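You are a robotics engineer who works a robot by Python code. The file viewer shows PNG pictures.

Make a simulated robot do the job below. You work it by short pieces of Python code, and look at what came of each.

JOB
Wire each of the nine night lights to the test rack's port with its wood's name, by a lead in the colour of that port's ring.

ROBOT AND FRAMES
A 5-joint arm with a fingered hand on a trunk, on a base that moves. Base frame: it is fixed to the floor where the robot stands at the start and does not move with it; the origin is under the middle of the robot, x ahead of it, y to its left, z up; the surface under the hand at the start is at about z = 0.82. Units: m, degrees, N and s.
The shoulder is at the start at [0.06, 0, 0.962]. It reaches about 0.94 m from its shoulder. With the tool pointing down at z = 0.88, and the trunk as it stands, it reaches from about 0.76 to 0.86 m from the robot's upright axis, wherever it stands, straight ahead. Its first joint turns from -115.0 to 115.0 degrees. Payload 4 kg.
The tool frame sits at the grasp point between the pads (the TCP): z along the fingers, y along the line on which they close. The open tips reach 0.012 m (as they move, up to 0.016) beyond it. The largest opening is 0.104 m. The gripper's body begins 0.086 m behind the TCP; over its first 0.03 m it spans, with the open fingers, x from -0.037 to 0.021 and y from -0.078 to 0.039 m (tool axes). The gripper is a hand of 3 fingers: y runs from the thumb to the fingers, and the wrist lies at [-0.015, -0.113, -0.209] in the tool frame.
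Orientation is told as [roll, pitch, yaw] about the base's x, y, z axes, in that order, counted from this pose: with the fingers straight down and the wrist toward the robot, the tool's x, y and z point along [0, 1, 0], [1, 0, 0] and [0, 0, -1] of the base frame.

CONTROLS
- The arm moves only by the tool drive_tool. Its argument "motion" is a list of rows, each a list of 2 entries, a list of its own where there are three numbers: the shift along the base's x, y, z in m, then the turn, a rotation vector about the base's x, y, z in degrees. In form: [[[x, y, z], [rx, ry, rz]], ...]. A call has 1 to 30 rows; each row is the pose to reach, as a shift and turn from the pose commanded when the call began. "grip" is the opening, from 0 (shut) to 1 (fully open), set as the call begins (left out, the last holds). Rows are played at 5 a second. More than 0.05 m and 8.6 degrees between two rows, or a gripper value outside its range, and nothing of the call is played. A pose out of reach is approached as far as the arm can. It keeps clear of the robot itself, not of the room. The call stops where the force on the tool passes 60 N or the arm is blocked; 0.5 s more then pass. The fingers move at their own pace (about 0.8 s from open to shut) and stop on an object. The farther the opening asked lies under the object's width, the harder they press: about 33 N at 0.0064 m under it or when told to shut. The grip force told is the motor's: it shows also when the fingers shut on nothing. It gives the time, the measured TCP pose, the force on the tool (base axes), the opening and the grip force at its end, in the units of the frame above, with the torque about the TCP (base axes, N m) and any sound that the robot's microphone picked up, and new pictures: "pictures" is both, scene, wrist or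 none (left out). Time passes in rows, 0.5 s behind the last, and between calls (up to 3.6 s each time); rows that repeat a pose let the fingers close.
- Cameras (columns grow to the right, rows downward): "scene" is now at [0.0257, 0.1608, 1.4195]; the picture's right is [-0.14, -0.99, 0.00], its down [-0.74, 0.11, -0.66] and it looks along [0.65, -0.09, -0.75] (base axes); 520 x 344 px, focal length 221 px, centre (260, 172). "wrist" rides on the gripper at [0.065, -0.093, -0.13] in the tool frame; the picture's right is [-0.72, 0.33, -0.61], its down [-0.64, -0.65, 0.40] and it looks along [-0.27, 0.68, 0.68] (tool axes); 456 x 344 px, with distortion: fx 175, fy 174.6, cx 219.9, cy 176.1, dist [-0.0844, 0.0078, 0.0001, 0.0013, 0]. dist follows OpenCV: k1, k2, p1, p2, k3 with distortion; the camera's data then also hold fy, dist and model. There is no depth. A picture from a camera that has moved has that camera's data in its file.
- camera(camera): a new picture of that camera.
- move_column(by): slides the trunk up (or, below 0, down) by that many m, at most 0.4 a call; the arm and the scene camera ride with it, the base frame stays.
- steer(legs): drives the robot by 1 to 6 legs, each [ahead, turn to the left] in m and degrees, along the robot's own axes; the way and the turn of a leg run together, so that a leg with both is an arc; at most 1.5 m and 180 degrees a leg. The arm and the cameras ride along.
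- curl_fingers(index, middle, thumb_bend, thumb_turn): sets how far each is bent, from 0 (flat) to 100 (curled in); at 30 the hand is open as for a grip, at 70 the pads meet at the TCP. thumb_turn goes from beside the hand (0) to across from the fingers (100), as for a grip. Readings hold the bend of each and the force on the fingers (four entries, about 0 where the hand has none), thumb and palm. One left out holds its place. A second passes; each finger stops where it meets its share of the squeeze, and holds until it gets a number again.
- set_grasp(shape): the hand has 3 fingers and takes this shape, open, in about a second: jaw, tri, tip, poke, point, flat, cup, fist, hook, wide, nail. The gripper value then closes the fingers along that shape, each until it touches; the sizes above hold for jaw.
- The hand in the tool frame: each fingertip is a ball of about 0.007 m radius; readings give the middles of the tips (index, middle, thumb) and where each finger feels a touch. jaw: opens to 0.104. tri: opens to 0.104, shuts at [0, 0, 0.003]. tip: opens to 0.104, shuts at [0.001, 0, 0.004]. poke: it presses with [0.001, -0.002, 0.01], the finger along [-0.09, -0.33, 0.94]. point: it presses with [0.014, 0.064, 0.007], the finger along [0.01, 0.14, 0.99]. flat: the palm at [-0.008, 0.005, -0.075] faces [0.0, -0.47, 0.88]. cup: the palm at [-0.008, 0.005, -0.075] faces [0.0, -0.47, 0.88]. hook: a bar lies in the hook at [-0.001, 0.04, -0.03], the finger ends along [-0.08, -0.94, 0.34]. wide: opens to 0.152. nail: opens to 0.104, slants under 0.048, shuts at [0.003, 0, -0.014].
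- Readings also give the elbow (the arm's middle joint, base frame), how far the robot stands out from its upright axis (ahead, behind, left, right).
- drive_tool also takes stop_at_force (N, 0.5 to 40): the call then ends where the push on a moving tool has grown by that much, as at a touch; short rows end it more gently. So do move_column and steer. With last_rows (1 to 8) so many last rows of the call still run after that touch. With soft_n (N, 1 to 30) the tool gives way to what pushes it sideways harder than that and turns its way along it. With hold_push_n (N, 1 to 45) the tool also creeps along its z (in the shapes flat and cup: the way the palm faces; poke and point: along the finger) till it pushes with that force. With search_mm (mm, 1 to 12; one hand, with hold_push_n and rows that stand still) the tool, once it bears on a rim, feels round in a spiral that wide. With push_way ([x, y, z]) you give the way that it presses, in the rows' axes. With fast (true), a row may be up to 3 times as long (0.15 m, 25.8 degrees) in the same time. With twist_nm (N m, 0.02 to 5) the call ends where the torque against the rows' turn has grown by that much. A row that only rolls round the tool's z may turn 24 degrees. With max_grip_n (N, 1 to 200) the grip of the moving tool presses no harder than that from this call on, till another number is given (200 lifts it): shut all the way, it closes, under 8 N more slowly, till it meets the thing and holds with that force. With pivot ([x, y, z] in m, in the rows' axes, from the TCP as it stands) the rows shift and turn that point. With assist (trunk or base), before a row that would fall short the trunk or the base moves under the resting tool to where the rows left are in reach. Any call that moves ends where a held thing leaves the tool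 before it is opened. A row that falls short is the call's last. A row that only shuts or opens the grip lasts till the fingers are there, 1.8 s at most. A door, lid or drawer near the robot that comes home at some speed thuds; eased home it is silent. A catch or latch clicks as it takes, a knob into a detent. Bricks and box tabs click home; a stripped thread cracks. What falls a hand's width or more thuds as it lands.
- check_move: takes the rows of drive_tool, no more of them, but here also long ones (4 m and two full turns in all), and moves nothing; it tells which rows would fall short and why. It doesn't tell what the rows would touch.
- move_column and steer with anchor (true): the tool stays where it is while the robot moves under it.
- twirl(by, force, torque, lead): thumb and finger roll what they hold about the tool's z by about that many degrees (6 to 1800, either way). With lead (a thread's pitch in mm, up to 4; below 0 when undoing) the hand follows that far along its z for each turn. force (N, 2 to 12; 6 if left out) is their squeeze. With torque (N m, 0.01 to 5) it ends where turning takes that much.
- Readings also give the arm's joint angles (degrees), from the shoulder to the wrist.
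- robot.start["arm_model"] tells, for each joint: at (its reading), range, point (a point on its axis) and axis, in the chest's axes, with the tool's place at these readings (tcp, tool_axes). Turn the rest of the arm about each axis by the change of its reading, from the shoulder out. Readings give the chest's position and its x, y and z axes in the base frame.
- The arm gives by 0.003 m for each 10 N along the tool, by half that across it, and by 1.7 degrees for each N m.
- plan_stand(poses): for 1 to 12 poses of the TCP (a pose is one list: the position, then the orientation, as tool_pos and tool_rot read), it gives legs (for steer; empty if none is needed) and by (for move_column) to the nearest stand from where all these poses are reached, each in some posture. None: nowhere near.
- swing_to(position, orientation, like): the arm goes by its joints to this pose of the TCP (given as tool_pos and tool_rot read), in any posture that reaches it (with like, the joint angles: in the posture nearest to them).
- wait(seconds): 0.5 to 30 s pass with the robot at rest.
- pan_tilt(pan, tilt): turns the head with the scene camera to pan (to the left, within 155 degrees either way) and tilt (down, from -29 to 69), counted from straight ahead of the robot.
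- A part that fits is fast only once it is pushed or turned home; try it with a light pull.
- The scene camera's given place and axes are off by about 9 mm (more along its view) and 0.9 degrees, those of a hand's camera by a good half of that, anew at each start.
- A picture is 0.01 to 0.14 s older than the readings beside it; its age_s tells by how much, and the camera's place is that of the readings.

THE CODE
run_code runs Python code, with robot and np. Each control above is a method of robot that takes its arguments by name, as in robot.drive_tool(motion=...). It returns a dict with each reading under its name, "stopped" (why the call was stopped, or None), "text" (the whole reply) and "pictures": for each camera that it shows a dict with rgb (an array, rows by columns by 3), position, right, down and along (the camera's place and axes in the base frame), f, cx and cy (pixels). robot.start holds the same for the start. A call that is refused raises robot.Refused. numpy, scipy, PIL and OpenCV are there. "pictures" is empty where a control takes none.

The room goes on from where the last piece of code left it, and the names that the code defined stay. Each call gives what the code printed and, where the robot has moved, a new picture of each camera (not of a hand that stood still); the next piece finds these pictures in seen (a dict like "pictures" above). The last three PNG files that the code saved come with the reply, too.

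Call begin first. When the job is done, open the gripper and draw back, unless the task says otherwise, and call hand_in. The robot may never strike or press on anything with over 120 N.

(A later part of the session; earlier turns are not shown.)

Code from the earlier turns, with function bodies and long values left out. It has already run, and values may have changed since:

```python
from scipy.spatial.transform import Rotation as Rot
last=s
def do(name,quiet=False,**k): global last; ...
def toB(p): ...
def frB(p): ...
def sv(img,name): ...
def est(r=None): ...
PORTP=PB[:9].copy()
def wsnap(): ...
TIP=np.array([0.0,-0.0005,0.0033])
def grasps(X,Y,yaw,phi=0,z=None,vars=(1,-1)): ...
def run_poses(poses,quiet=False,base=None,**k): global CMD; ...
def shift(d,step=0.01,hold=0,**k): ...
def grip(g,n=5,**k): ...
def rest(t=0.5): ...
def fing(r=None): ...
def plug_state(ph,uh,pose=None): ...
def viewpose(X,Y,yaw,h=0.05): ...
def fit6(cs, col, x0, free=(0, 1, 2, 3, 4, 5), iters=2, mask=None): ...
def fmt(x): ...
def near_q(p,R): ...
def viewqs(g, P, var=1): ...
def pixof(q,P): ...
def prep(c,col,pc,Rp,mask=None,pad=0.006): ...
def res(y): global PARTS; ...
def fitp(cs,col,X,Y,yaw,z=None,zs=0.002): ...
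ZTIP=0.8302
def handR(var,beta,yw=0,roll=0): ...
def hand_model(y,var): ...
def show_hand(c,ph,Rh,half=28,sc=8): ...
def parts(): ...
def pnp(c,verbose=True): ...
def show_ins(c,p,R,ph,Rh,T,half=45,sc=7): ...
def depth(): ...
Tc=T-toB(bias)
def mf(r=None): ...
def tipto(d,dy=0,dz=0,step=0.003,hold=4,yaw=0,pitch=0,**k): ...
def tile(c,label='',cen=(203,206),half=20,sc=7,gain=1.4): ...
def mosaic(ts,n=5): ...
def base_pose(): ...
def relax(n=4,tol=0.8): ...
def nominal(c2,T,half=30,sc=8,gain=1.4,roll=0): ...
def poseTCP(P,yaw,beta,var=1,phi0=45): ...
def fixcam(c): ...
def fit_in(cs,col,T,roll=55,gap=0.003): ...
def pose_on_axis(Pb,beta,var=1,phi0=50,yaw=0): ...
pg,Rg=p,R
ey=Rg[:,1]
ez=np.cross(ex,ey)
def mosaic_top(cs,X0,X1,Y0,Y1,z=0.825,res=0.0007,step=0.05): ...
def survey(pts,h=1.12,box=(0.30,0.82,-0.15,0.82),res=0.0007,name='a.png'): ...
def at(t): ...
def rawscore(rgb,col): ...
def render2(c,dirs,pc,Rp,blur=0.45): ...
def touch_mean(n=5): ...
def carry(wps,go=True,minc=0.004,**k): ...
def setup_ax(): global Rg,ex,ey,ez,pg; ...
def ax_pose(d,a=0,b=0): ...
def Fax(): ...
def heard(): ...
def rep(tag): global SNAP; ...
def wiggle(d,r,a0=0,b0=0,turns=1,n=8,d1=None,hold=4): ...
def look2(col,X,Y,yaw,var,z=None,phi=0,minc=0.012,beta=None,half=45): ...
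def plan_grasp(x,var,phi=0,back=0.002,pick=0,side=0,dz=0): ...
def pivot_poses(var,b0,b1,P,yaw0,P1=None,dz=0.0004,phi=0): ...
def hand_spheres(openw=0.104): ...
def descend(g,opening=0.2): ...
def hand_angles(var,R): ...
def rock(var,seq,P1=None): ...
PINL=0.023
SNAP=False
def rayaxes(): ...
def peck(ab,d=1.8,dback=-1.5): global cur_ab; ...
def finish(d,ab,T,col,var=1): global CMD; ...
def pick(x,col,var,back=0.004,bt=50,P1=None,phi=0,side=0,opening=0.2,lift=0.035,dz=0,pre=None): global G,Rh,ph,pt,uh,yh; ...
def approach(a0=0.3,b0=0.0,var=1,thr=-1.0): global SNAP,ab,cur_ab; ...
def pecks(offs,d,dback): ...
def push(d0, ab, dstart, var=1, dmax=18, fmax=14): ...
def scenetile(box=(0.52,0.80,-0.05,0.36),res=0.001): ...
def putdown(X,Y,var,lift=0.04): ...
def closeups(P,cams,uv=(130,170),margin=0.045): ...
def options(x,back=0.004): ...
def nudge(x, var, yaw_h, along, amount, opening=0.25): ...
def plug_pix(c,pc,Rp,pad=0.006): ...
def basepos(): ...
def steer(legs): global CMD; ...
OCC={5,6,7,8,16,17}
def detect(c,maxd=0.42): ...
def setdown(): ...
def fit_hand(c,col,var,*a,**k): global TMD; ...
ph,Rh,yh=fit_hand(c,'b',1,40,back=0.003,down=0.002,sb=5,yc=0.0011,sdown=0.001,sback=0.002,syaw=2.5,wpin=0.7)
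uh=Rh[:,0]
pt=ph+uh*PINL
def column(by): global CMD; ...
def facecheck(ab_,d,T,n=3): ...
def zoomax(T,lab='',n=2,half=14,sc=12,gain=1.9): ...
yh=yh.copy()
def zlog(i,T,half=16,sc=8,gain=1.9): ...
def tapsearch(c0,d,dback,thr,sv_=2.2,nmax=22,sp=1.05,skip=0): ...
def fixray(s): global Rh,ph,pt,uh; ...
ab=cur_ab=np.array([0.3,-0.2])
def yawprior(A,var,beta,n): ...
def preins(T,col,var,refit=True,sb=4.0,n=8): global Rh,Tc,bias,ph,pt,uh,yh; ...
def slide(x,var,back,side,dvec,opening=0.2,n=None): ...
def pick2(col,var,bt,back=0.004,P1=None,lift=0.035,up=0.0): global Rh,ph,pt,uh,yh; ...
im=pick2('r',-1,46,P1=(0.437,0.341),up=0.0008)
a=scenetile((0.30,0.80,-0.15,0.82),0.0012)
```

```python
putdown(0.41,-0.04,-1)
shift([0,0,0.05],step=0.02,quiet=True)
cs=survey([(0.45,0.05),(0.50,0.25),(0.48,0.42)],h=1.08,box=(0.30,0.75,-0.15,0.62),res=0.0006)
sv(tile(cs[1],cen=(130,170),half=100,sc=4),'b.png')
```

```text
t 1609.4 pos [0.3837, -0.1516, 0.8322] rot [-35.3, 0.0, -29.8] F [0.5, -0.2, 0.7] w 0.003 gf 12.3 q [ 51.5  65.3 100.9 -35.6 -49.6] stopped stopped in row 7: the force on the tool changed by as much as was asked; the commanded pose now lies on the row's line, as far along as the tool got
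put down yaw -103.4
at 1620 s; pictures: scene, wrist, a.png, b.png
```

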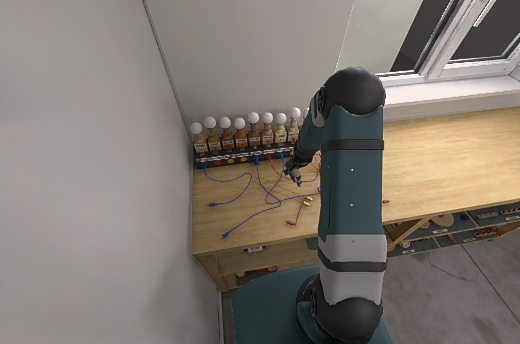

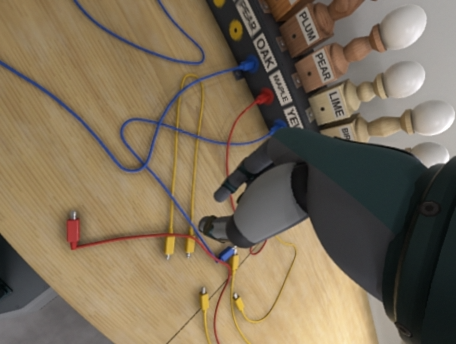

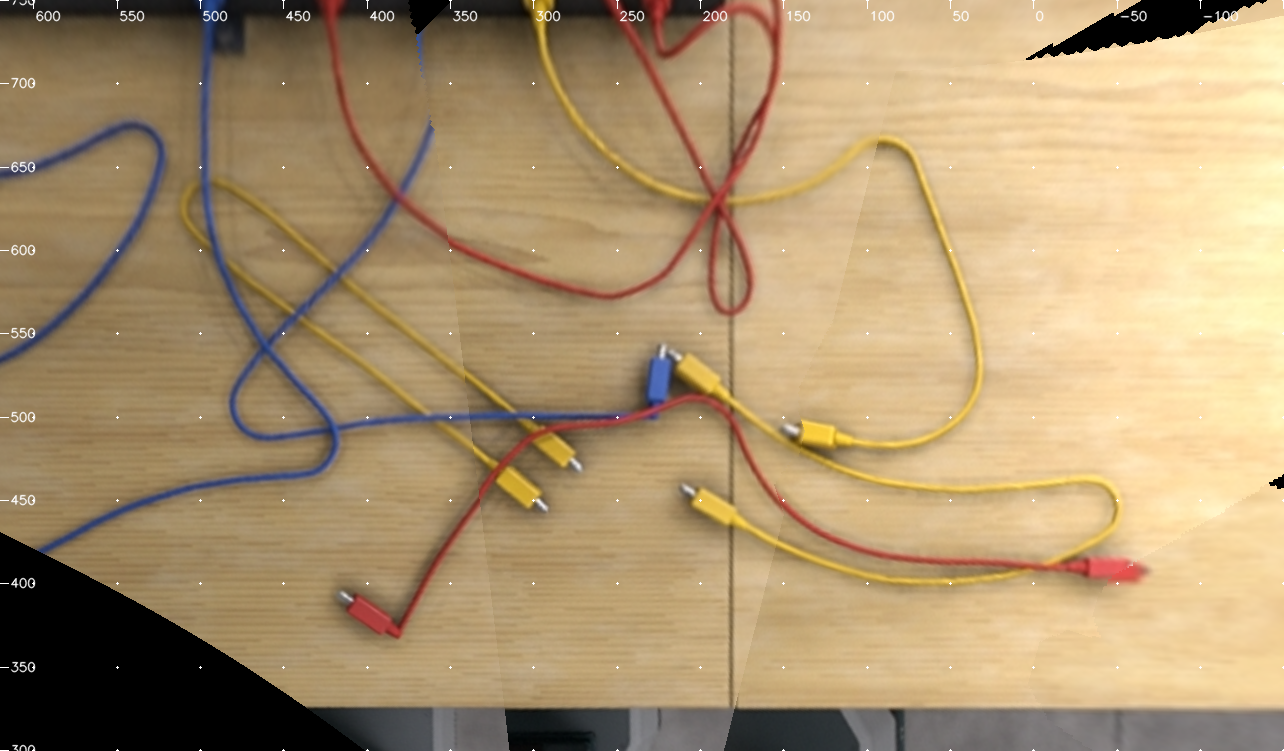

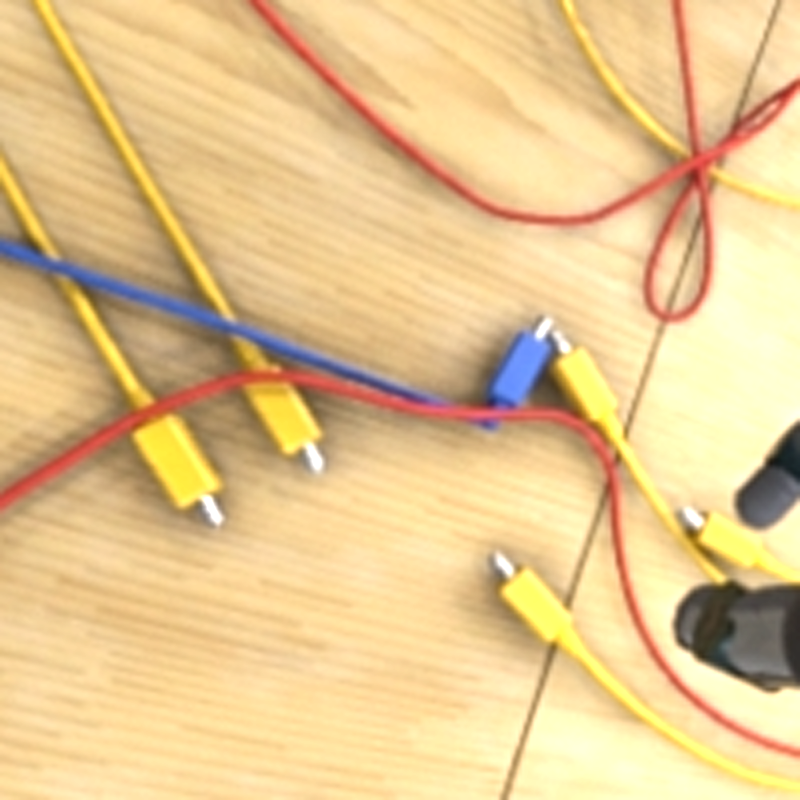

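```python
x,cs=look2('r',0.408,-0.046,-95,-1);options(x)
```

```text
0.4096 -0.0425 0.8257 yaw -90.1 pitch 1.8 roll 5.3 rms 0.089
-8 [(-1, 51, np.True_)]
0 []
8 []
at 1624 s; pictures: scene, wrist, a.png
```

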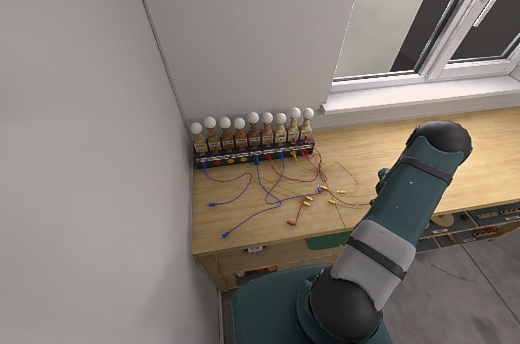

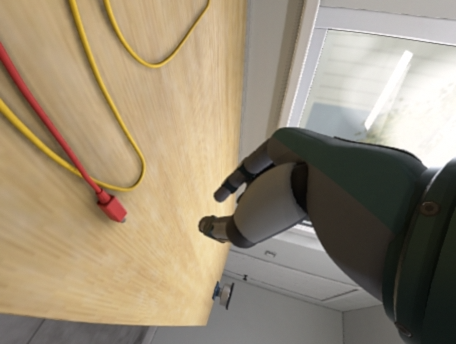

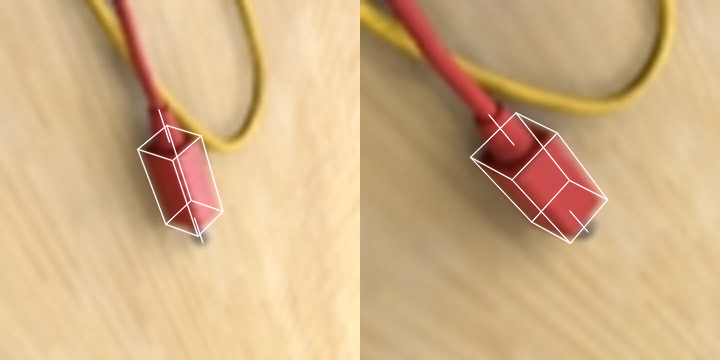

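```python
for yw in (-92,-94,-96,-98,-100): print(yw,[(g['var'],round(g['beta']),g['ok']) for g in grasps(x[0],x[1]+0.004,yw,0,z=ZTIP)])
x2=x.copy();x2[3]=np.radians(-96);x2[0]-=0.0004
im=pick(x2,'r',-1,back=0.003,bt=plan_grasp(x2,-1,back=0.003)['beta'],dz=0.0003);sv(im,'a.png')
```

```text
-92 [(-1, 56, np.True_)]
-94 [(-1, 51, np.True_)]
-96 [(-1, 47, np.True_)]
-98 [(1, -54, False), (-1, 43, np.True_)]
-100 [(1, -49, False), (-1, 40, np.True_)]
grasp beta 46.9 [ 51.   68.  103.3 -48.2 -60.6] {'table': 0.001, 'left': 0.373, 'back': 0.452, 'rack': 0.325, 'lamps': 0.361, 'sill': 0.43}
grasp beta 46.9 [ 51.   68.  103.3 -48.2 -60.6] {'table': 0.001, 'left': 0.373, 'back': 0.452, 'rack': 0.325, 'lamps': 0.361, 'sill': 0.43}
t 1627.6 pos [0.3838, -0.152, 0.8327] rot [-47.1, 0.0, -22.4] F [-0.6, 0.8, 2.1] w 0.0213 gf 0.0 q [ 50.9  68.5 102.8 -48.3 -60.8] stopped stopped in row 9: the force on the tool changed by as much as was asked; the commanded pose now lies on the row's line, as far along as the tool got
tips at [ 0.4105 -0.0393  0.8291] target 0.4095 -0.0395
  w 0.0213 gf 0.0 ff [0.0, 0.0, 0.0, 0.1, 0.0, 0.1] tips [0.0001, 0.0166, 0.0039] [-0.0008, -0.0179, 0.003] touch None F [-0.8  0.6  2.1] 
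  w 0.0015 gf 4.7 ff [5.8, 0.0, 0.0, 0.0, 5.8, 0.1] tips [0.0008, 0.0118, 0.0056] [-0.0004, -0.0113, 0.0042] touch [[0.0002, 0.0057, 0.0059], None, [0.0014, -0.0058, 0.0032]] F [2.  0.2 3.9] 
touch mm [[6.7, 2.0, 1.9], [-4.0, -2.8, 0.9]]
  w 0.0 gf 12.2 ff [12.0, 0.1, 0.0, 0.0, 12.0, 0.0] tips [0.0103, 0.0029, 0.0039] [-0.0087, -0.0057, 0.001] touch [[0.0063, 0.0016, 0.0023], None, [-0.0042, -0.0025, 0.001]] F [-0.7  0.4  0.2] 
in hand: back 8.2 y -0.7 down 2.4 beta 41.9 yaw 6.3 roll 1.8 rms 0.143 pin tip [-20.6   1.9  25.8]
plug [  0.4097  -0.0698   0.8639 -89.5106   5.3436]
at 1634 s; pictures: scene, wrist, a.png
```

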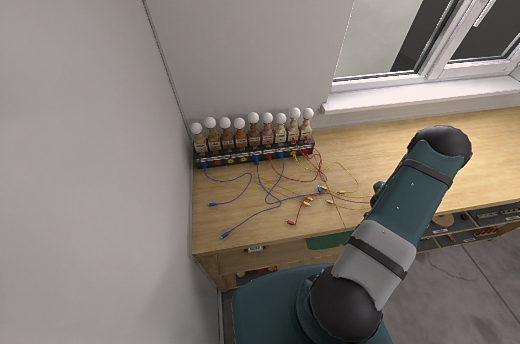

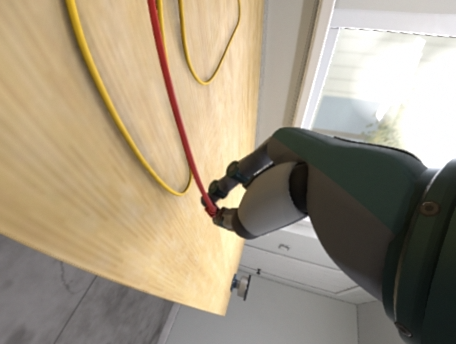

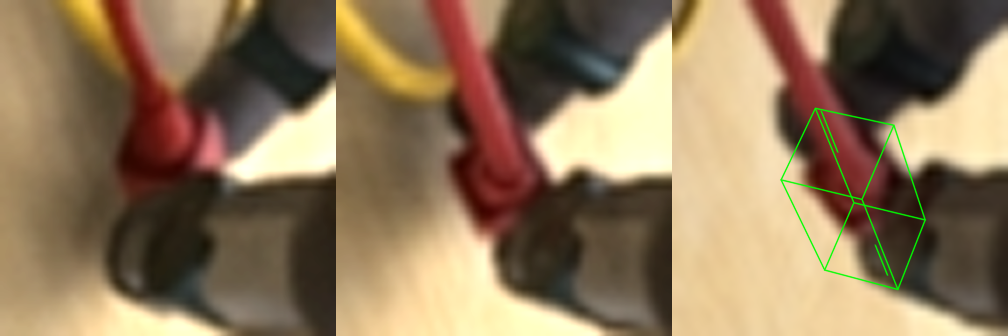

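```python
yh=yh.copy();yh[3]=33
putdown(0.395,-0.065,-1)
x,cs=look2('r',0.394,-0.07,-105,-1);options(x)
```

```text
t 1637.4 pos [0.3591, -0.1723, 0.8405] rot [-32.9, 0.1, -34.4] F [0.4, -0.1, 0.9] w 0.0 gf 12.3 q [ 54.5  64.7  98.2 -30.7 -47.2] stopped stopped in row 5: the force on the tool changed by as much as was asked; the commanded pose now lies on the row's line, as far along as the tool got
put down yaw -107.6
0.3928 -0.0705 0.8270 yaw -83.5 pitch 2.1 roll 1.6 rms 0.083
-8 []
0 []
8 []
at 1644 s; pictures: scene, wrist, a.png
```

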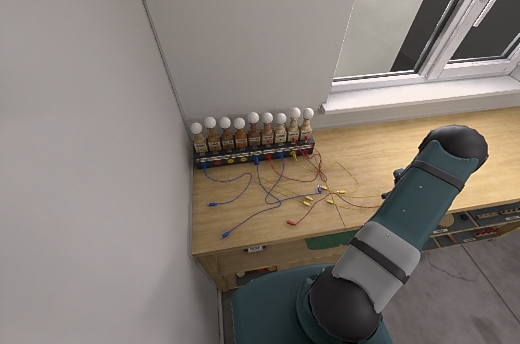

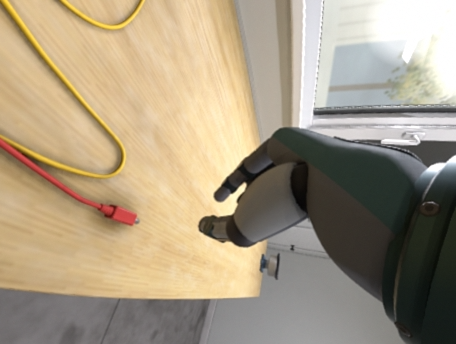

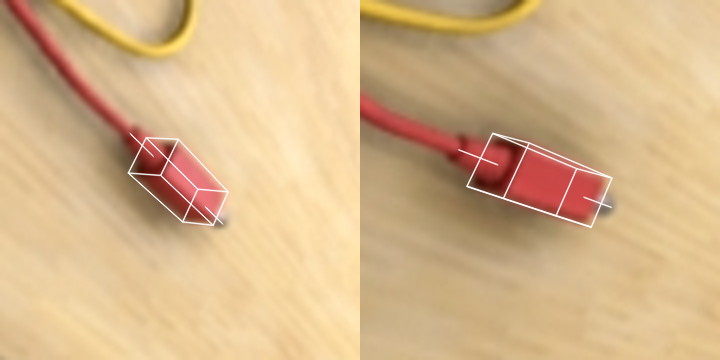

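```python
print(ZTIP)
nudge(x,-1,-104,0.012,-0.019)
x,cs=look2('r',0.385,-0.07,-108,-1);options(x)
```

```text
0.8302
beta 39.3 0.3603602482216185
tips at [ 0.3942 -0.0826  0.8279] target 0.3941 -0.0824
  w 0.0249 gf 0.1 ff [0.2, 0.0, 0.1, 0.0, 1.3, 0.0] tips [0.0006, 0.0188, 0.0043] [-0.0002, -0.021, 0.003] touch [None, None, [0.0031, -0.0245, 0.0116]] F [ 0.3 -0.1  1.2] 
0.3812 -0.0725 0.8250 yaw -90.7 pitch 0.9 roll 1.5 rms 0.083
-8 []
0 []
8 []
at 1653 s; pictures: scene, wrist, a.png
```

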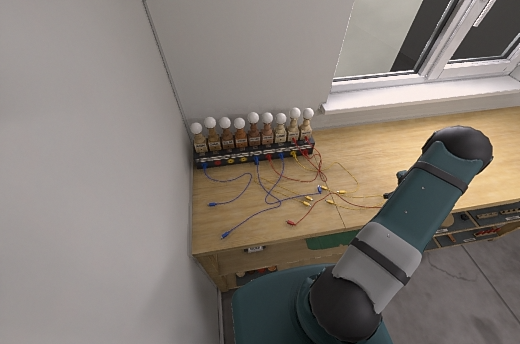

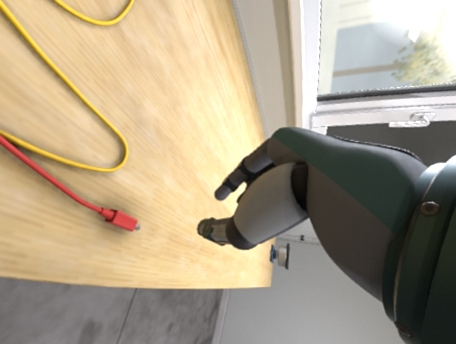

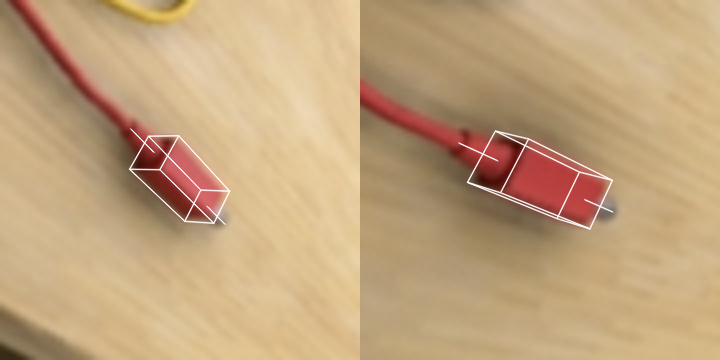

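```python
nudge(x,-1,-106,-0.016,0.024)
x,cs=look2('r',0.39,-0.07,-110,-1);options(x)
```

```text
beta 35.8 0.3593123152223443
tips at [ 0.3831 -0.0574  0.8286] target 0.3814 -0.0565
  w 0.0249 gf 0.1 ff [0.1, 0.0, 0.0, 0.1, 0.0, 0.0] tips [0.0006, 0.0199, 0.0043] [-0.0002, -0.021, 0.003] touch None F [-1.2 -0.1  0.2] 
0.4010 -0.0708 0.8260 yaw -78.5 pitch 2.0 roll 4.6 rms 0.080
-8 []
0 []
8 []
at 1664 s; pictures: scene, wrist, a.png
```

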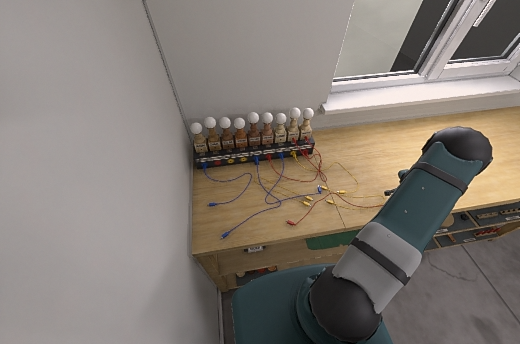

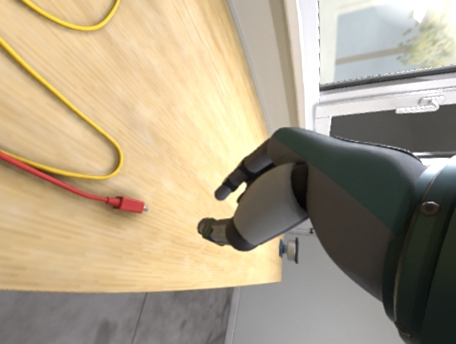

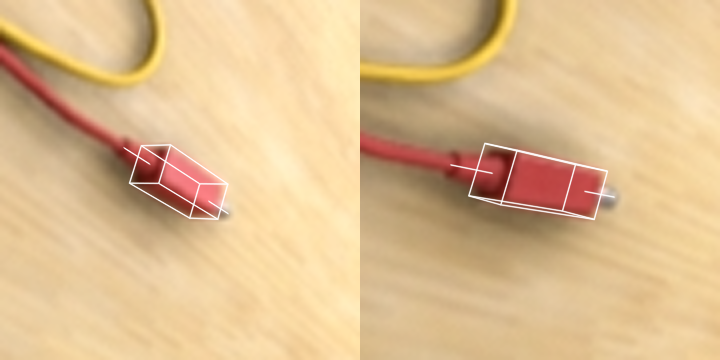

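```python
nudge(x,-1,-102,0.010,-0.030)
shift([0,0,0.05],step=0.02,quiet=True)
column(-0.08)
```

```text
beta 41.3 0.351126129871997
tips at [ 0.4033 -0.0806  0.828 ] target 0.403 -0.0806
  w 0.0275 gf 0.0 ff [0.1, 0.0, 0.1, 0.0, 0.1, 0.1] tips [0.0006, 0.0199, 0.0043] [0.0008, -0.0219, 0.0023] touch None F [ 0.2 -0.4  0.2] 
chest z 1.162 None
at 1674 s; pictures: scene, wrist
```

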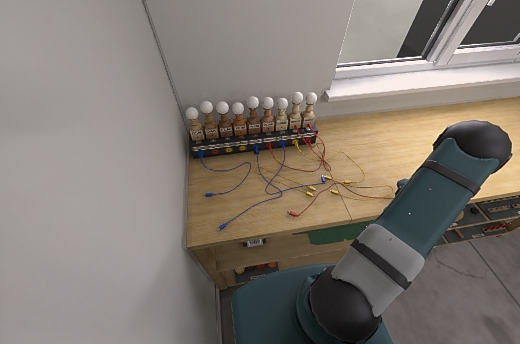

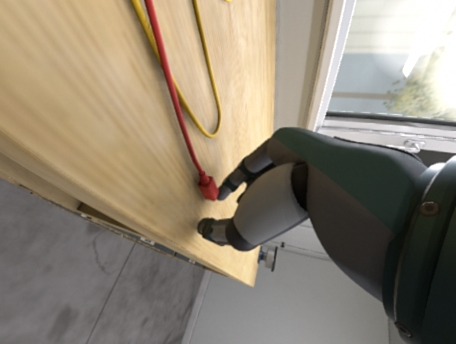

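```python
rest();fing();p,R=est();print(toB(p+R@TIP))
shift([0,0,0.08],step=0.01,quiet=True)
steer([(-0.12,0)])
x,cs=look2('r',0.378,-0.072,-95,-1);options(x)
```

```text
w 0.0275 gf 0.2 ff [0.1, 0.0, 0.1, 0.1, 0.0, 0.1] tips [0.0006, 0.0199, 0.0043] [0.0008, -0.0219, 0.0023] touch None F [-0.2  0.5 -0.4] 
[ 0.3682 -0.0898  0.8297]
base (bench) X -0.136 Y 0.437 heading 0.9 [-0.0058, 0.458, -15.7] [0.434, 0.286, 0.326, 0.552]
0.3783 -0.0705 0.8271 yaw -90.6 pitch 2.8 roll 5.4 rms 0.084
-8 [(-1, 41, np.True_)]
0 [(-1, 50, np.True_)]
8 [(1, -53, False), (-1, 57, np.True_)]
at 1682 s; pictures: scene, wrist, a.png
```

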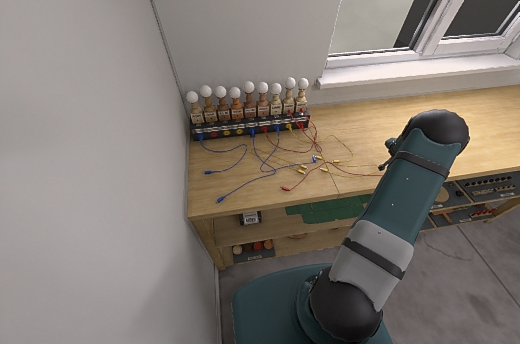

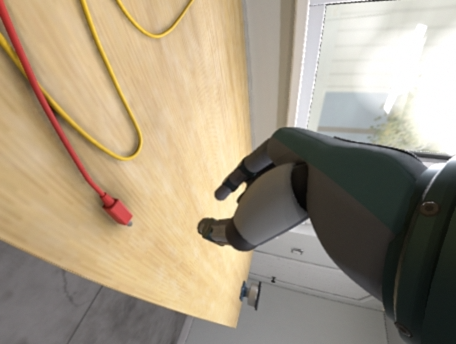

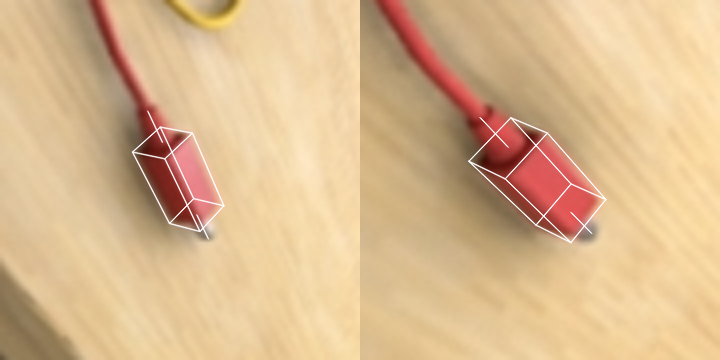

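```python
def pick3(x,col,var,back=0.003,bt=None,side=0,pre=None,P1=None,opening=0.2,lift=0.035,dz=0,phi=0):
    global ph,Rh,uh,pt,yh,G
    g=G=plan_grasp(x,var,back=back,side=side,dz=dz,phi=phi);z=descend(g,opening)
    if z>ZTIP+0.0025+dz: print('STOPPED HIGH');return tile(wsnap(),cen=(208,208),half=40,sc=6,gain=1.2)
    grip(0.0,n=7,max_grip_n=5,quiet=True);fing()
    for i in range(3):
        rest(0.5)
        if last.get('mean force',last['ft_force'])[2]<1.3: break
        p,R=base_pose();run_poses([(p+[0,0,0.0005],R)]*2,quiet=True)
    t0=tile(wsnap(),cen=(210,208),half=24,sc=7,gain=1.2);be=g['beta']
    p,R=base_pose();h=(p+R@TIP)[2]
    if pre is not None: rock(var,[be],P1=frB([pre[0],pre[1],h]))
    if bt is not None and abs(bt-be)>4:
        rock(var,[bt],P1=None if P1 is None else frB([P1[0],P1[1],h]));be=bt-5*np.sign(bt-be)
    for mg in (8,12):
        grip(0.0,n=3,max_grip_n=mg,quiet=True);t=np.array(last['fingertips'])
        if abs(t[0,0]-t[2,0])>0.005: fing();print('TWISTED');return np.hstack([t0,tile(wsnap(),cen=(210,208),half=24,sc=7,gain=1.2)])
    t1=tile(wsnap(),cen=(210,208),half=24,sc=7,gain=1.2)
    shift([0,0,lift],step=0.007,quiet=True);A=touch_mean(5);fing();c=wsnap()
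    ph,Rh,yh=fit_hand(c,col,var,be,back=back-0.001,down=0.002,sb=6 if be!=g['beta'] else 2,yc=A[:,1].mean(),sdown=0.001,sback=0.002,syaw=2.5 if var==-1 else 0.8,yaw0=0 if var==-1 else yawprior(A,1,be,5))
    uh=Rh[:,0];pt=ph+uh*PINL;print('plug',plug_state(pt,uh))
    return np.hstack([t0,t1,show_hand(c,ph,Rh,24,7)])
im=pick3(x,'r',-1,back=0.0025);sv(im,'a.png')
```

```text
grasp beta 49.4 [ 46.7  61.4  95.3 -35.4 -62.8] {'table': 0.001, 'left': 0.367, 'back': 0.487, 'rack': 0.369, 'lamps': 0.405, 'sill': 0.466}
tips at [ 0.3794 -0.0683  0.8286] target 0.3783 -0.068
  w 0.0224 gf 0.0 ff [0.0, 0.0, 0.0, 0.1, 0.1, 0.0] tips [0.001, 0.0172, 0.003] [0.0006, -0.0178, 0.0027] touch None F [ 1.   0.1 -0.3] 
  w 0.0111 gf 4.6 ff [3.7, 0.0, 0.0, 0.1, 3.8, 0.1] tips [0.0011, 0.0114, 0.0043] [-0.0003, -0.0114, 0.0021] touch [[0.0009, 0.0071, 0.0029], None, [0.0003, -0.0041, 0.0028]] F [-0.4 -0.   0.2] 
touch mm [[1.9, 7.1, 3.5], [1.6, -5.2, 3.1]]
  w 0.0113 gf 12.5 ff [10.9, 0.1, 0.0, 0.1, 11.0, 0.0] tips [0.0014, 0.0117, 0.0035] [0.0013, -0.01, 0.0022] touch [[0.0009, 0.0075, 0.0021], None, [0.0007, -0.0053, 0.003]] F [-0.4  0.5 -0.7] 
in hand: back 2.1 y 1.0 down 0.5 beta 48.9 yaw -0.2 roll -0.8 rms 0.059 pin tip [-15.1   0.9  22.5]
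plug [  0.3795  -0.0924   0.8622 -90.8027   0.5633]
at 1694 s; pictures: scene, wrist, a.png
```

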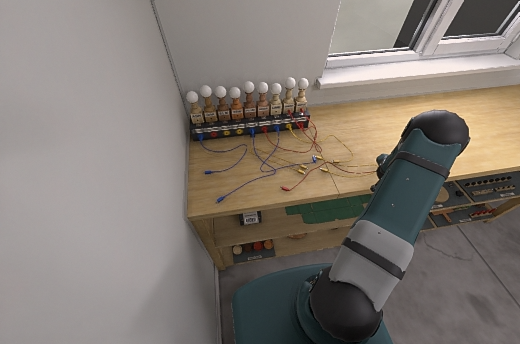

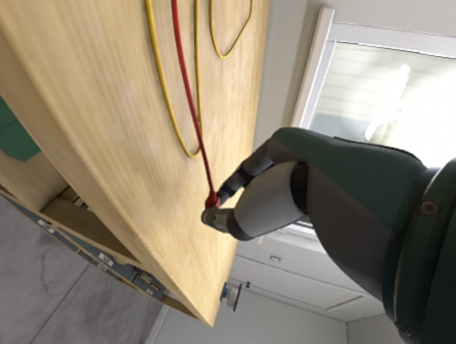

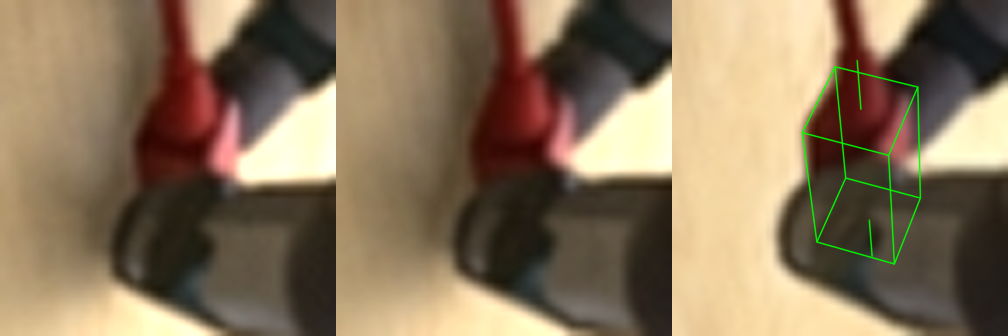

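```python
W=[[0.39,-0.02,1.0,-85,-5],[0.42,0.13,1.14,-70,-10],[0.45,0.36,1.19,-45,-10],[0.45,0.58,1.10,-25,-5]]
pl=carry(W,go=False)
pl=carry(W,stop=2.2,quiet=True);print(last['stopped']);fing()
```

```text
72 rows; end q [-18.9   6.7 126.4  -3.4 -63.5] {'table': 0.04, 'left': 0.144, 'back': 0.45, 'rack': 0.359, 'lamps': 0.332, 'sill': 0.455}
72 rows; end q [-18.9   6.7 126.4  -3.4 -63.5] {'table': 0.04, 'left': 0.144, 'back': 0.45, 'rack': 0.359, 'lamps': 0.332, 'sill': 0.455}
None
  w 0.0108 gf 11.5 ff [11.2, 0.0, 0.0, 0.0, 11.2, 0.0] tips [0.0008, 0.0103, 0.0034] [-0.0001, -0.0091, 0.0016] touch [[0.0007, 0.0067, 0.0037], None, [-0.0002, -0.0051, 0.0028]] F [0.3 0.1 0.4]
at 1728 s; pictures: scene, wrist
```

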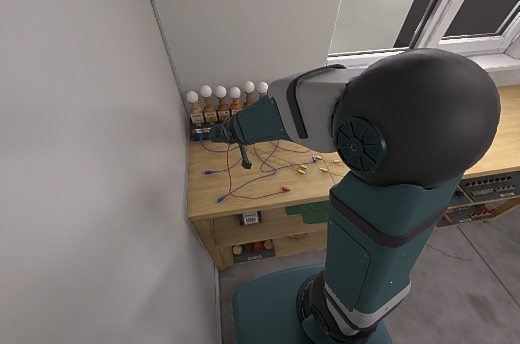

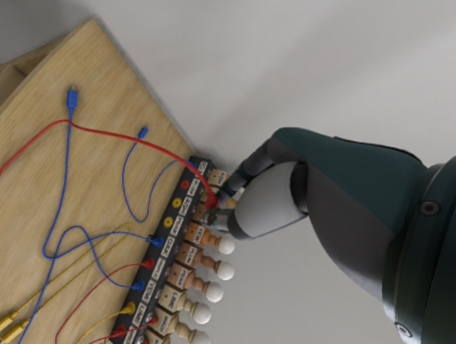

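```python
steer([(0.115,0)]);print(plug_state(pt,uh))
T=PORTP[1]
W=[[0.64,0.66,0.95,-8,0],[T[0]-0.05,T[1],0.865,0,0],[T[0]-0.022,T[1],T[2],0,0]]
pl=carry(W,go=False)
pl=carry(W,stop=2.5,quiet=True,minc=0.002);print(last['stopped']);fing();rest()
im=preins(T,'r',-1);sv(im,'a.png')
```

```text
base (bench) X -0.023 Y 0.438 heading 0.8 [0.1007, 0.4272, -15.8] [0.581, 0.286, 0.326, 0.326]
[  0.5643   0.5812   1.0991 -25.1269  -4.9886]
28 rows; end q [-22.3  58.9  84.1  -3.7 -95.4] {'table': 0.019, 'left': 0.054, 'back': 0.207, 'rack': 0.04, 'lamps': 0.082, 'sill': 0.574}
28 rows; end q [-22.3  58.9  84.1  -3.7 -95.4] {'table': 0.019, 'left': 0.054, 'back': 0.207, 'rack': 0.04, 'lamps': 0.082, 'sill': 0.574}
None
  w 0.0107 gf 11.5 ff [11.0, 0.0, 0.0, 0.0, 11.1, 0.1] tips [0.0008, 0.0103, 0.0034] [-0.0001, -0.0091, 0.0016] touch [[0.0011, 0.0072, 0.0027], None, [-0.0003, -0.0045, 0.0025]] F [-0.9 -0.5 -0.3] 
touch mm [[1.0, 7.0, 2.9], [0.2, -5.0, 2.8]]
pnp [9, 10, 2, 3] shift mm [-0.3732  0.3216 -1.3624] deg [-0.0807  0.0209  0.0294] res px 0.19
yaw prior 1.25
in hand: back 2.6 y 0.9 down 0.8 beta 47.0 yaw 3.6 roll -1.0 rms 0.079 pin tip [-15.8   2.3  22.6]
tip-target mm [-20.9   1.7  -0.4] axis [ 0.997  0.072 -0.005]
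at 1748 s; pictures: scene, wrist, a.png
```

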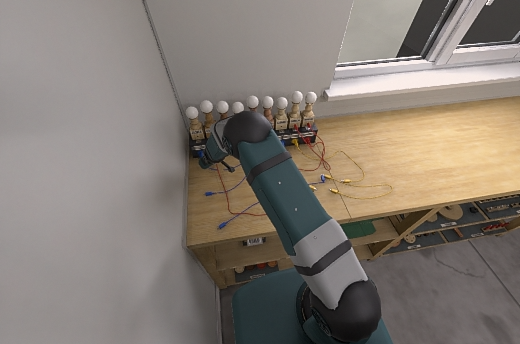

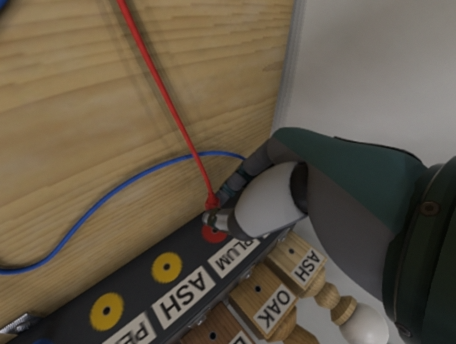

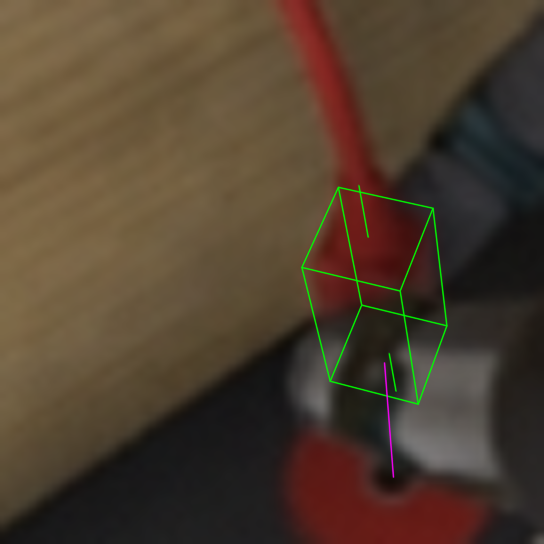

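```python
d,im=approach(1.0,0,-1);sv(im,'a.png');print(d)
F=pecks([(1.6,0),(-1.6,0),(0,1.6),(0,-1.6)],d+0.3,d-3)
```

```text
d-3.0 F [ 0.  -0.  -0.1] at [-1.8 -0.1  0.5] gf 12.0 idx [ 0.8 10.3  3.4] th [-0.1 -9.1  1.6]  
d-1.5 F [ 0.1  0.1 -0.4] at [-1.2  0.1 -0.1] gf 11.8 idx [ 0.8 10.3  3.4] th [-0.1 -9.1  1.6]  
d0.0 F [ 0.   0.4 -0.3] at [ 0.3 -0.1  0.3] gf 11.9 idx [ 0.8 10.3  3.4] th [-0.1 -9.1  1.6]  
d1.0 F [-0.1 -0.1 -0.2] at [1.  0.  0.4] gf 11.8 idx [ 0.8 10.3  3.4] th [-0.1 -9.1  1.6]  
d2.0 F [ 0.2 -0.1 -0.3] at [ 2.5 -0.  -0.1] gf 12.3 idx [ 0.8 10.3  3.4] th [-0.1 -9.1  1.6]  
d3.0 F [-1.1  1.2  0.1] at [ 3.  -0.   0.6] gf 11.9 idx [ 0.8 10.3  3.4] th [-0.1 -9.1  1.6]  
3
peck (1.6, 0) F [-1.8  0.7  0.2] at [ 3.4  1.4 -0.1] gf 11.9 idx [ 0.8 10.3  3.4] th [ 1.7 -9.6  2.1]  
peck (-1.6, 0) F [-2.   1.7  0.2] at [ 3.2 -1.8 -0.4] gf 11.8 idx [ 2.4 12.1  3.9] th [ -0.1 -10.2   3.7]  
peck (0, 1.6) F [-1.7  0.8  0.2] at [ 3.6 -0.1  2. ] gf 11.4 idx [ 1.3 12.1  3.4] th [  2.1 -10.2   2.8]  
peck (0, -1.6) F [-2.7  0.4  0.1] at [ 1.9  0.5 -2.3] gf 11.9 idx [ 1.3 12.1  3.4] th [  1.2 -10.4   3.2]
at 1768 s; pictures: scene, wrist, a.png
```

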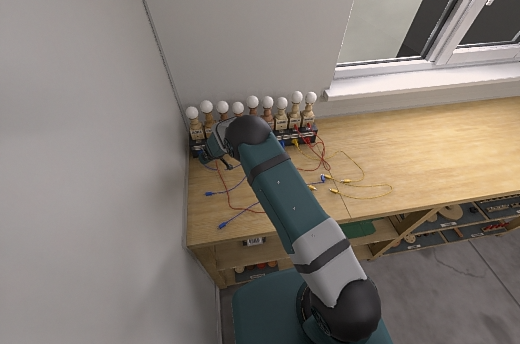

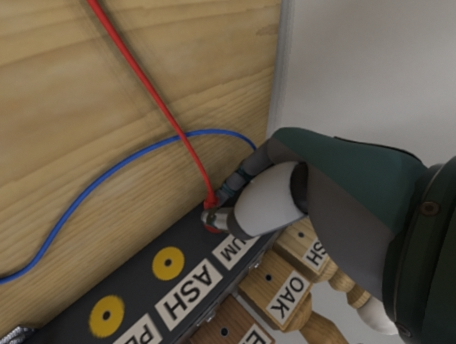

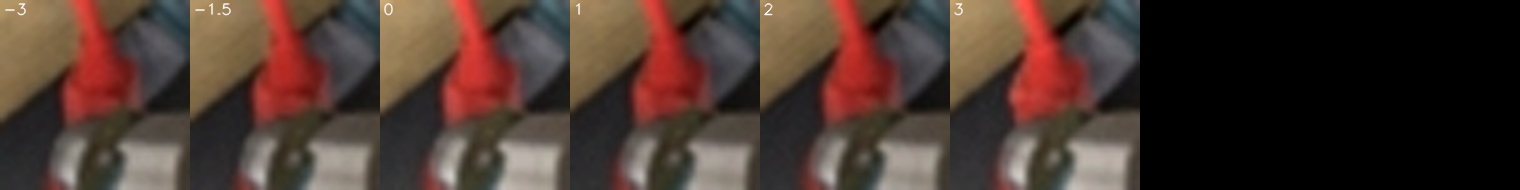

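```python
ab=np.array([3.6,0.6])
F=pecks([(0,0),(1.3,0),(0,1.4),(0,-1.4)],d+0.5,d-3)
```

```text
peck (0, 0) F [-2.5  0.3  0.6] at [ 3.4  3.3 -0.2] gf 11.8 idx [ 1.2 11.9  4.1] th [  1.2 -10.4   3.2]  
peck (1.3, 0) F [-2.2 -0.2  0.4] at [ 3.5  3.6 -0.1] gf 12.1 idx [ 1.2 11.9  4.1] th [  1.2 -10.4   3.2]  
peck (0, 1.4) F [-2.4  0.4  0.2] at [3.6 3.7 1.5] gf 11.9 idx [ 1.2 11.9  4.1] th [  1.2 -10.4   3.2]  
peck (0, -1.4) F [-2.2  0.2  0.3] at [ 4.1  3.7 -1.3] gf 12.1 idx [ 1.2 11.9  4.1] th [ -0.1 -10.4   3.4]
at 1779 s; pictures: scene, wrist
```

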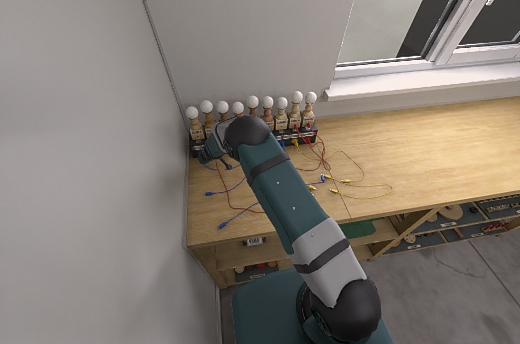

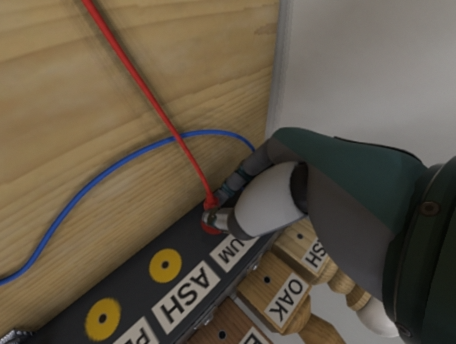

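```python
def fold(ab_,f=0.65):
    # the real pin tip lies at -ab from the model: shift the tip, turn the axis by the share f
    global pt,uh,Rh,ph,ab,cur_ab
    dt=-(Rg.T@(ey*ab_[0]+ez*ab_[1]))/1000;u2=uh*0.027+dt*f;u2/=np.linalg.norm(u2)
    r=np.cross(uh,u2);Rh=Rot.from_rotvec(r).as_matrix()@Rh;uh=Rh[:,0];pt=pt+dt;ph=pt-uh*PINL
    print('axis turned %.1f deg'%np.degrees(np.linalg.norm(r)))
def refold(ab_,f=0.65):
    global ab,cur_ab
    run_poses([ax_pose(dd,*cur_ab) for dd in (0,-3,-6,-9,-9)],quiet=True)
    fold(ab_,f);carry([[Tc[0]-0.009,Tc[1],Tc[2],0,0]],quiet=True,minc=0.001);setup_ax();ab=cur_ab=np.zeros(2)
    run_poses([ax_pose(dd,0,0) for dd in (-9,-6,-3,-1)],quiet=True)
refold((4.2,1.0))
F=pecks([(0,0),(1.5,0),(-1.5,0),(0,1.5),(0,-1.5)],3.3,0)
```

```text
axis turned 5.9 deg
2 rows; end q [-22.1  60.3  79.9   1.1 -97.5] {'table': 0.018, 'left': 0.051, 'back': 0.195, 'rack': 0.028, 'lamps': 0.071, 'sill': 0.569}
peck (0, 0) F [-1.4  0.3 -0.2] at [ 2.9  0.2 -0.3] gf 12.0 idx [1.8 9.6 4.3] th [  0.7 -11.    3.2]  
peck (1.5, 0) F [-1.2 -0.5  0.4] at [ 3.5  0.8 -0.4] gf 11.9 idx [1.8 9.6 4.3] th [  0.7 -11.    3.2]  
peck (-1.5, 0) F [-1.8  0.6  0.1] at [ 3.7 -1.   0.1] gf 12.0 idx [1.8 9.6 4.3] th [  0.7 -11.    3.2]  
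peck (0, 1.5) F [-1.4  0.  -0.4] at [ 2.5 -0.3  0.7] gf 12.3 idx [1.8 9.6 4.3] th [  0.7 -11.    3.2]  
peck (0, -1.5) F [-1.5 -0.4  0.5] at [ 3.  -0.3 -1.3] gf 12.2 idx [1.8 9.6 4.3] th [  0.7 -11.    3.2]
at 1796 s; pictures: scene, wrist
```

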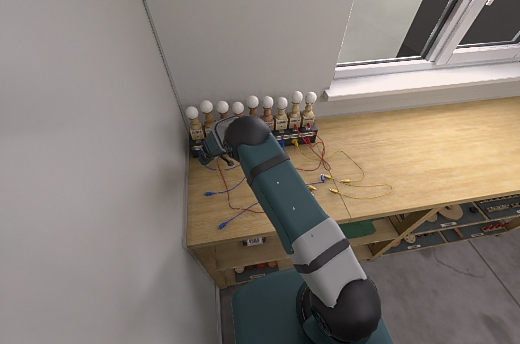

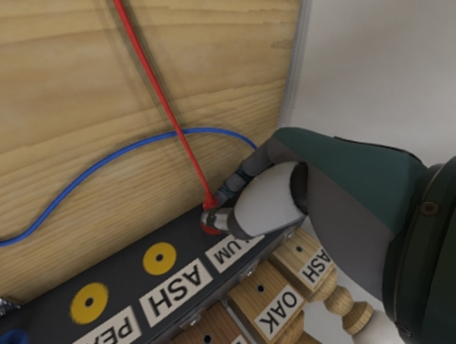

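```python
ab=np.array([0.2,0.2]);F=peck(ab,d=3.3,dback=0);rep('p')
d,im=push(1.0,ab,3.3,-1);sv(im,'a.png');print(d,SNAP)
if SNAP: im=finish(d+1.2,ab,T,'r',-1);sv(im,'b.png');OCC.add(1)
```

```text
p F [-2.  -0.3 -0.1] at [ 3.   0.7 -0.4] gf 12.1 idx [1.8 9.6 4.3] th [  0.7 -11.    3.2]  
d4.3 F [-2.1 -0.7  0.2] at [ 4.5  0.4 -0.6] gf 12.8 idx [ 1.8 10.9  2.4] th [  1.1 -10.6   3.8]  
d5.3 F [-3.3 -1.1  0.3] at [ 5.   0.6 -0.7] gf 13.3 idx [ 0.6 10.3  2.8] th [ 0.3 -9.7  3.5]  
d6.3 F [-3.8 -1.1  0.2] at [ 4.4  0.5 -0.8] gf 18.1 idx [ 0.6 10.3  2.8] th [ 0.3 -9.1  2.2]  
d7.3 F [-4.6 -1.   0.2] at [ 5.2  0.6 -1. ] gf 17.9 idx [ 0.6 10.3  2.8] th [  1.4 -10.1   3.7]  
d8.3 F [-4.8 -0.6  0.6] at [ 7.4 -0.3 -0.7] gf 23.8 idx [ 0.6 10.3  2.8] th [  1.4 -10.1   3.7]  
d9.3 F [-5.1 -1.  -0.4] at [ 7.6 -0.4 -1. ] gf 24.5 idx [ 0.6 10.3  2.8] th [-0.1 -9.6  1.9]  
d10.3 F [-5.6 -0.9  0.1] at [ 8.7  0.1 -1.1] gf 31.1 idx [ 0.6 10.3  2.8] th [ 0.9 -9.3  2.1]  
d11.3 F [-5.9 -1.9  0.3] at [ 9.4 -0.  -1.7] gf 30.9 idx [ 0.6 10.3  2.8] th [-1.4 -8.9  2.2]  
d12.3 F [-5.9 -1.9  0.1] at [10.4  0.1 -1.5] gf 31.1 idx [ 0.6 10.3  2.8] th [-1.4 -8.9  2.2]  
d13.3 F [-5.3 -1.   0.4] at [11.3  0.5 -0.9] gf 31.1 idx [ 0.6 10.3  2.8] th [-1.4 -8.9  2.2] heard: snap 
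13.3 True
home F [-7.8 -1.   0.8] at [12.6 -0.3 -1.6] gf 30.7 idx [ 0.6 10.3  2.8] th [-1.4 -8.9  2.2]  
pull 9.4 F [ 2.1 -1.4 -0.1] at [12.2 -0.8 -0.9] gf 31.0 idx [ 0.6 10.3  2.8] th [-1.4 -8.9  2.2]  
neutral F [ 0.5 -1.7 -1.3] at [12.2 -0.7 -1.2] gf 31.2 idx [ 0.6 10.3  2.8] th [-1.4 -8.9  2.2]  
  w 0.024 gf 0.0 ff [0.0, 0.0, 0.0, 0.0, 0.0, 0.0] tips [0.0, 0.018, 0.0026] [0.0007, -0.0174, 0.0027] touch None F [ 0.4  0.2 -0.7] 
seated: gap 2.6 mm  dY -0.4 dZ 0.3 yaw 1.8 pitch 0.8 roll -32.8 rms 0.130
at 1849 s; pictures: scene, wrist, a.png, b.png
```

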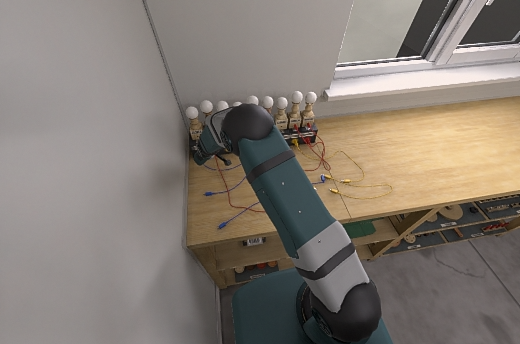

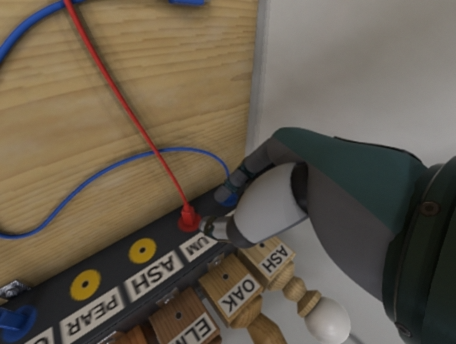

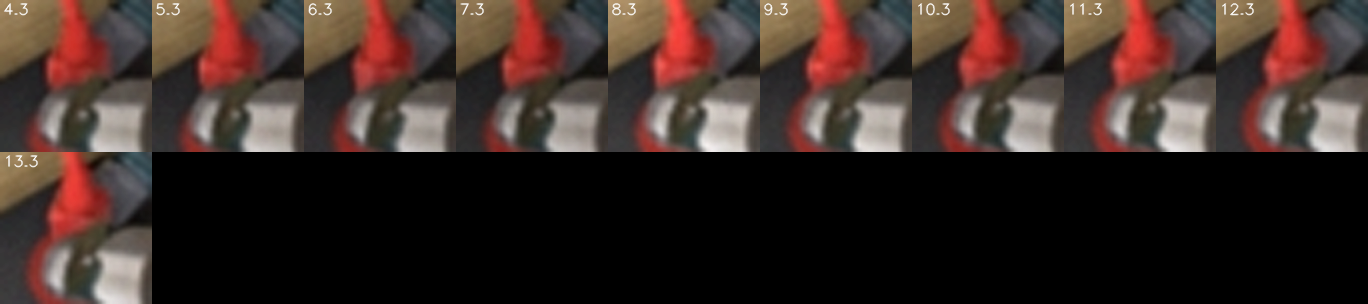

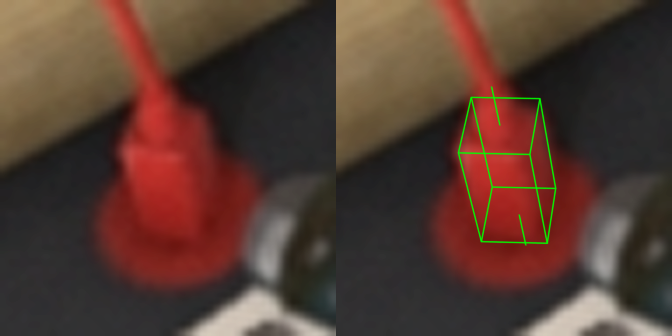

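```python
shift([-0.04,0,0.06],step=0.02,quiet=True)
cs=survey([(0.50,0.60),(0.47,0.40),(0.50,0.2)],box=(0.30,0.80,-0.08,0.82))
```

```text
at 1857 s; pictures: scene, wrist, a.png
```

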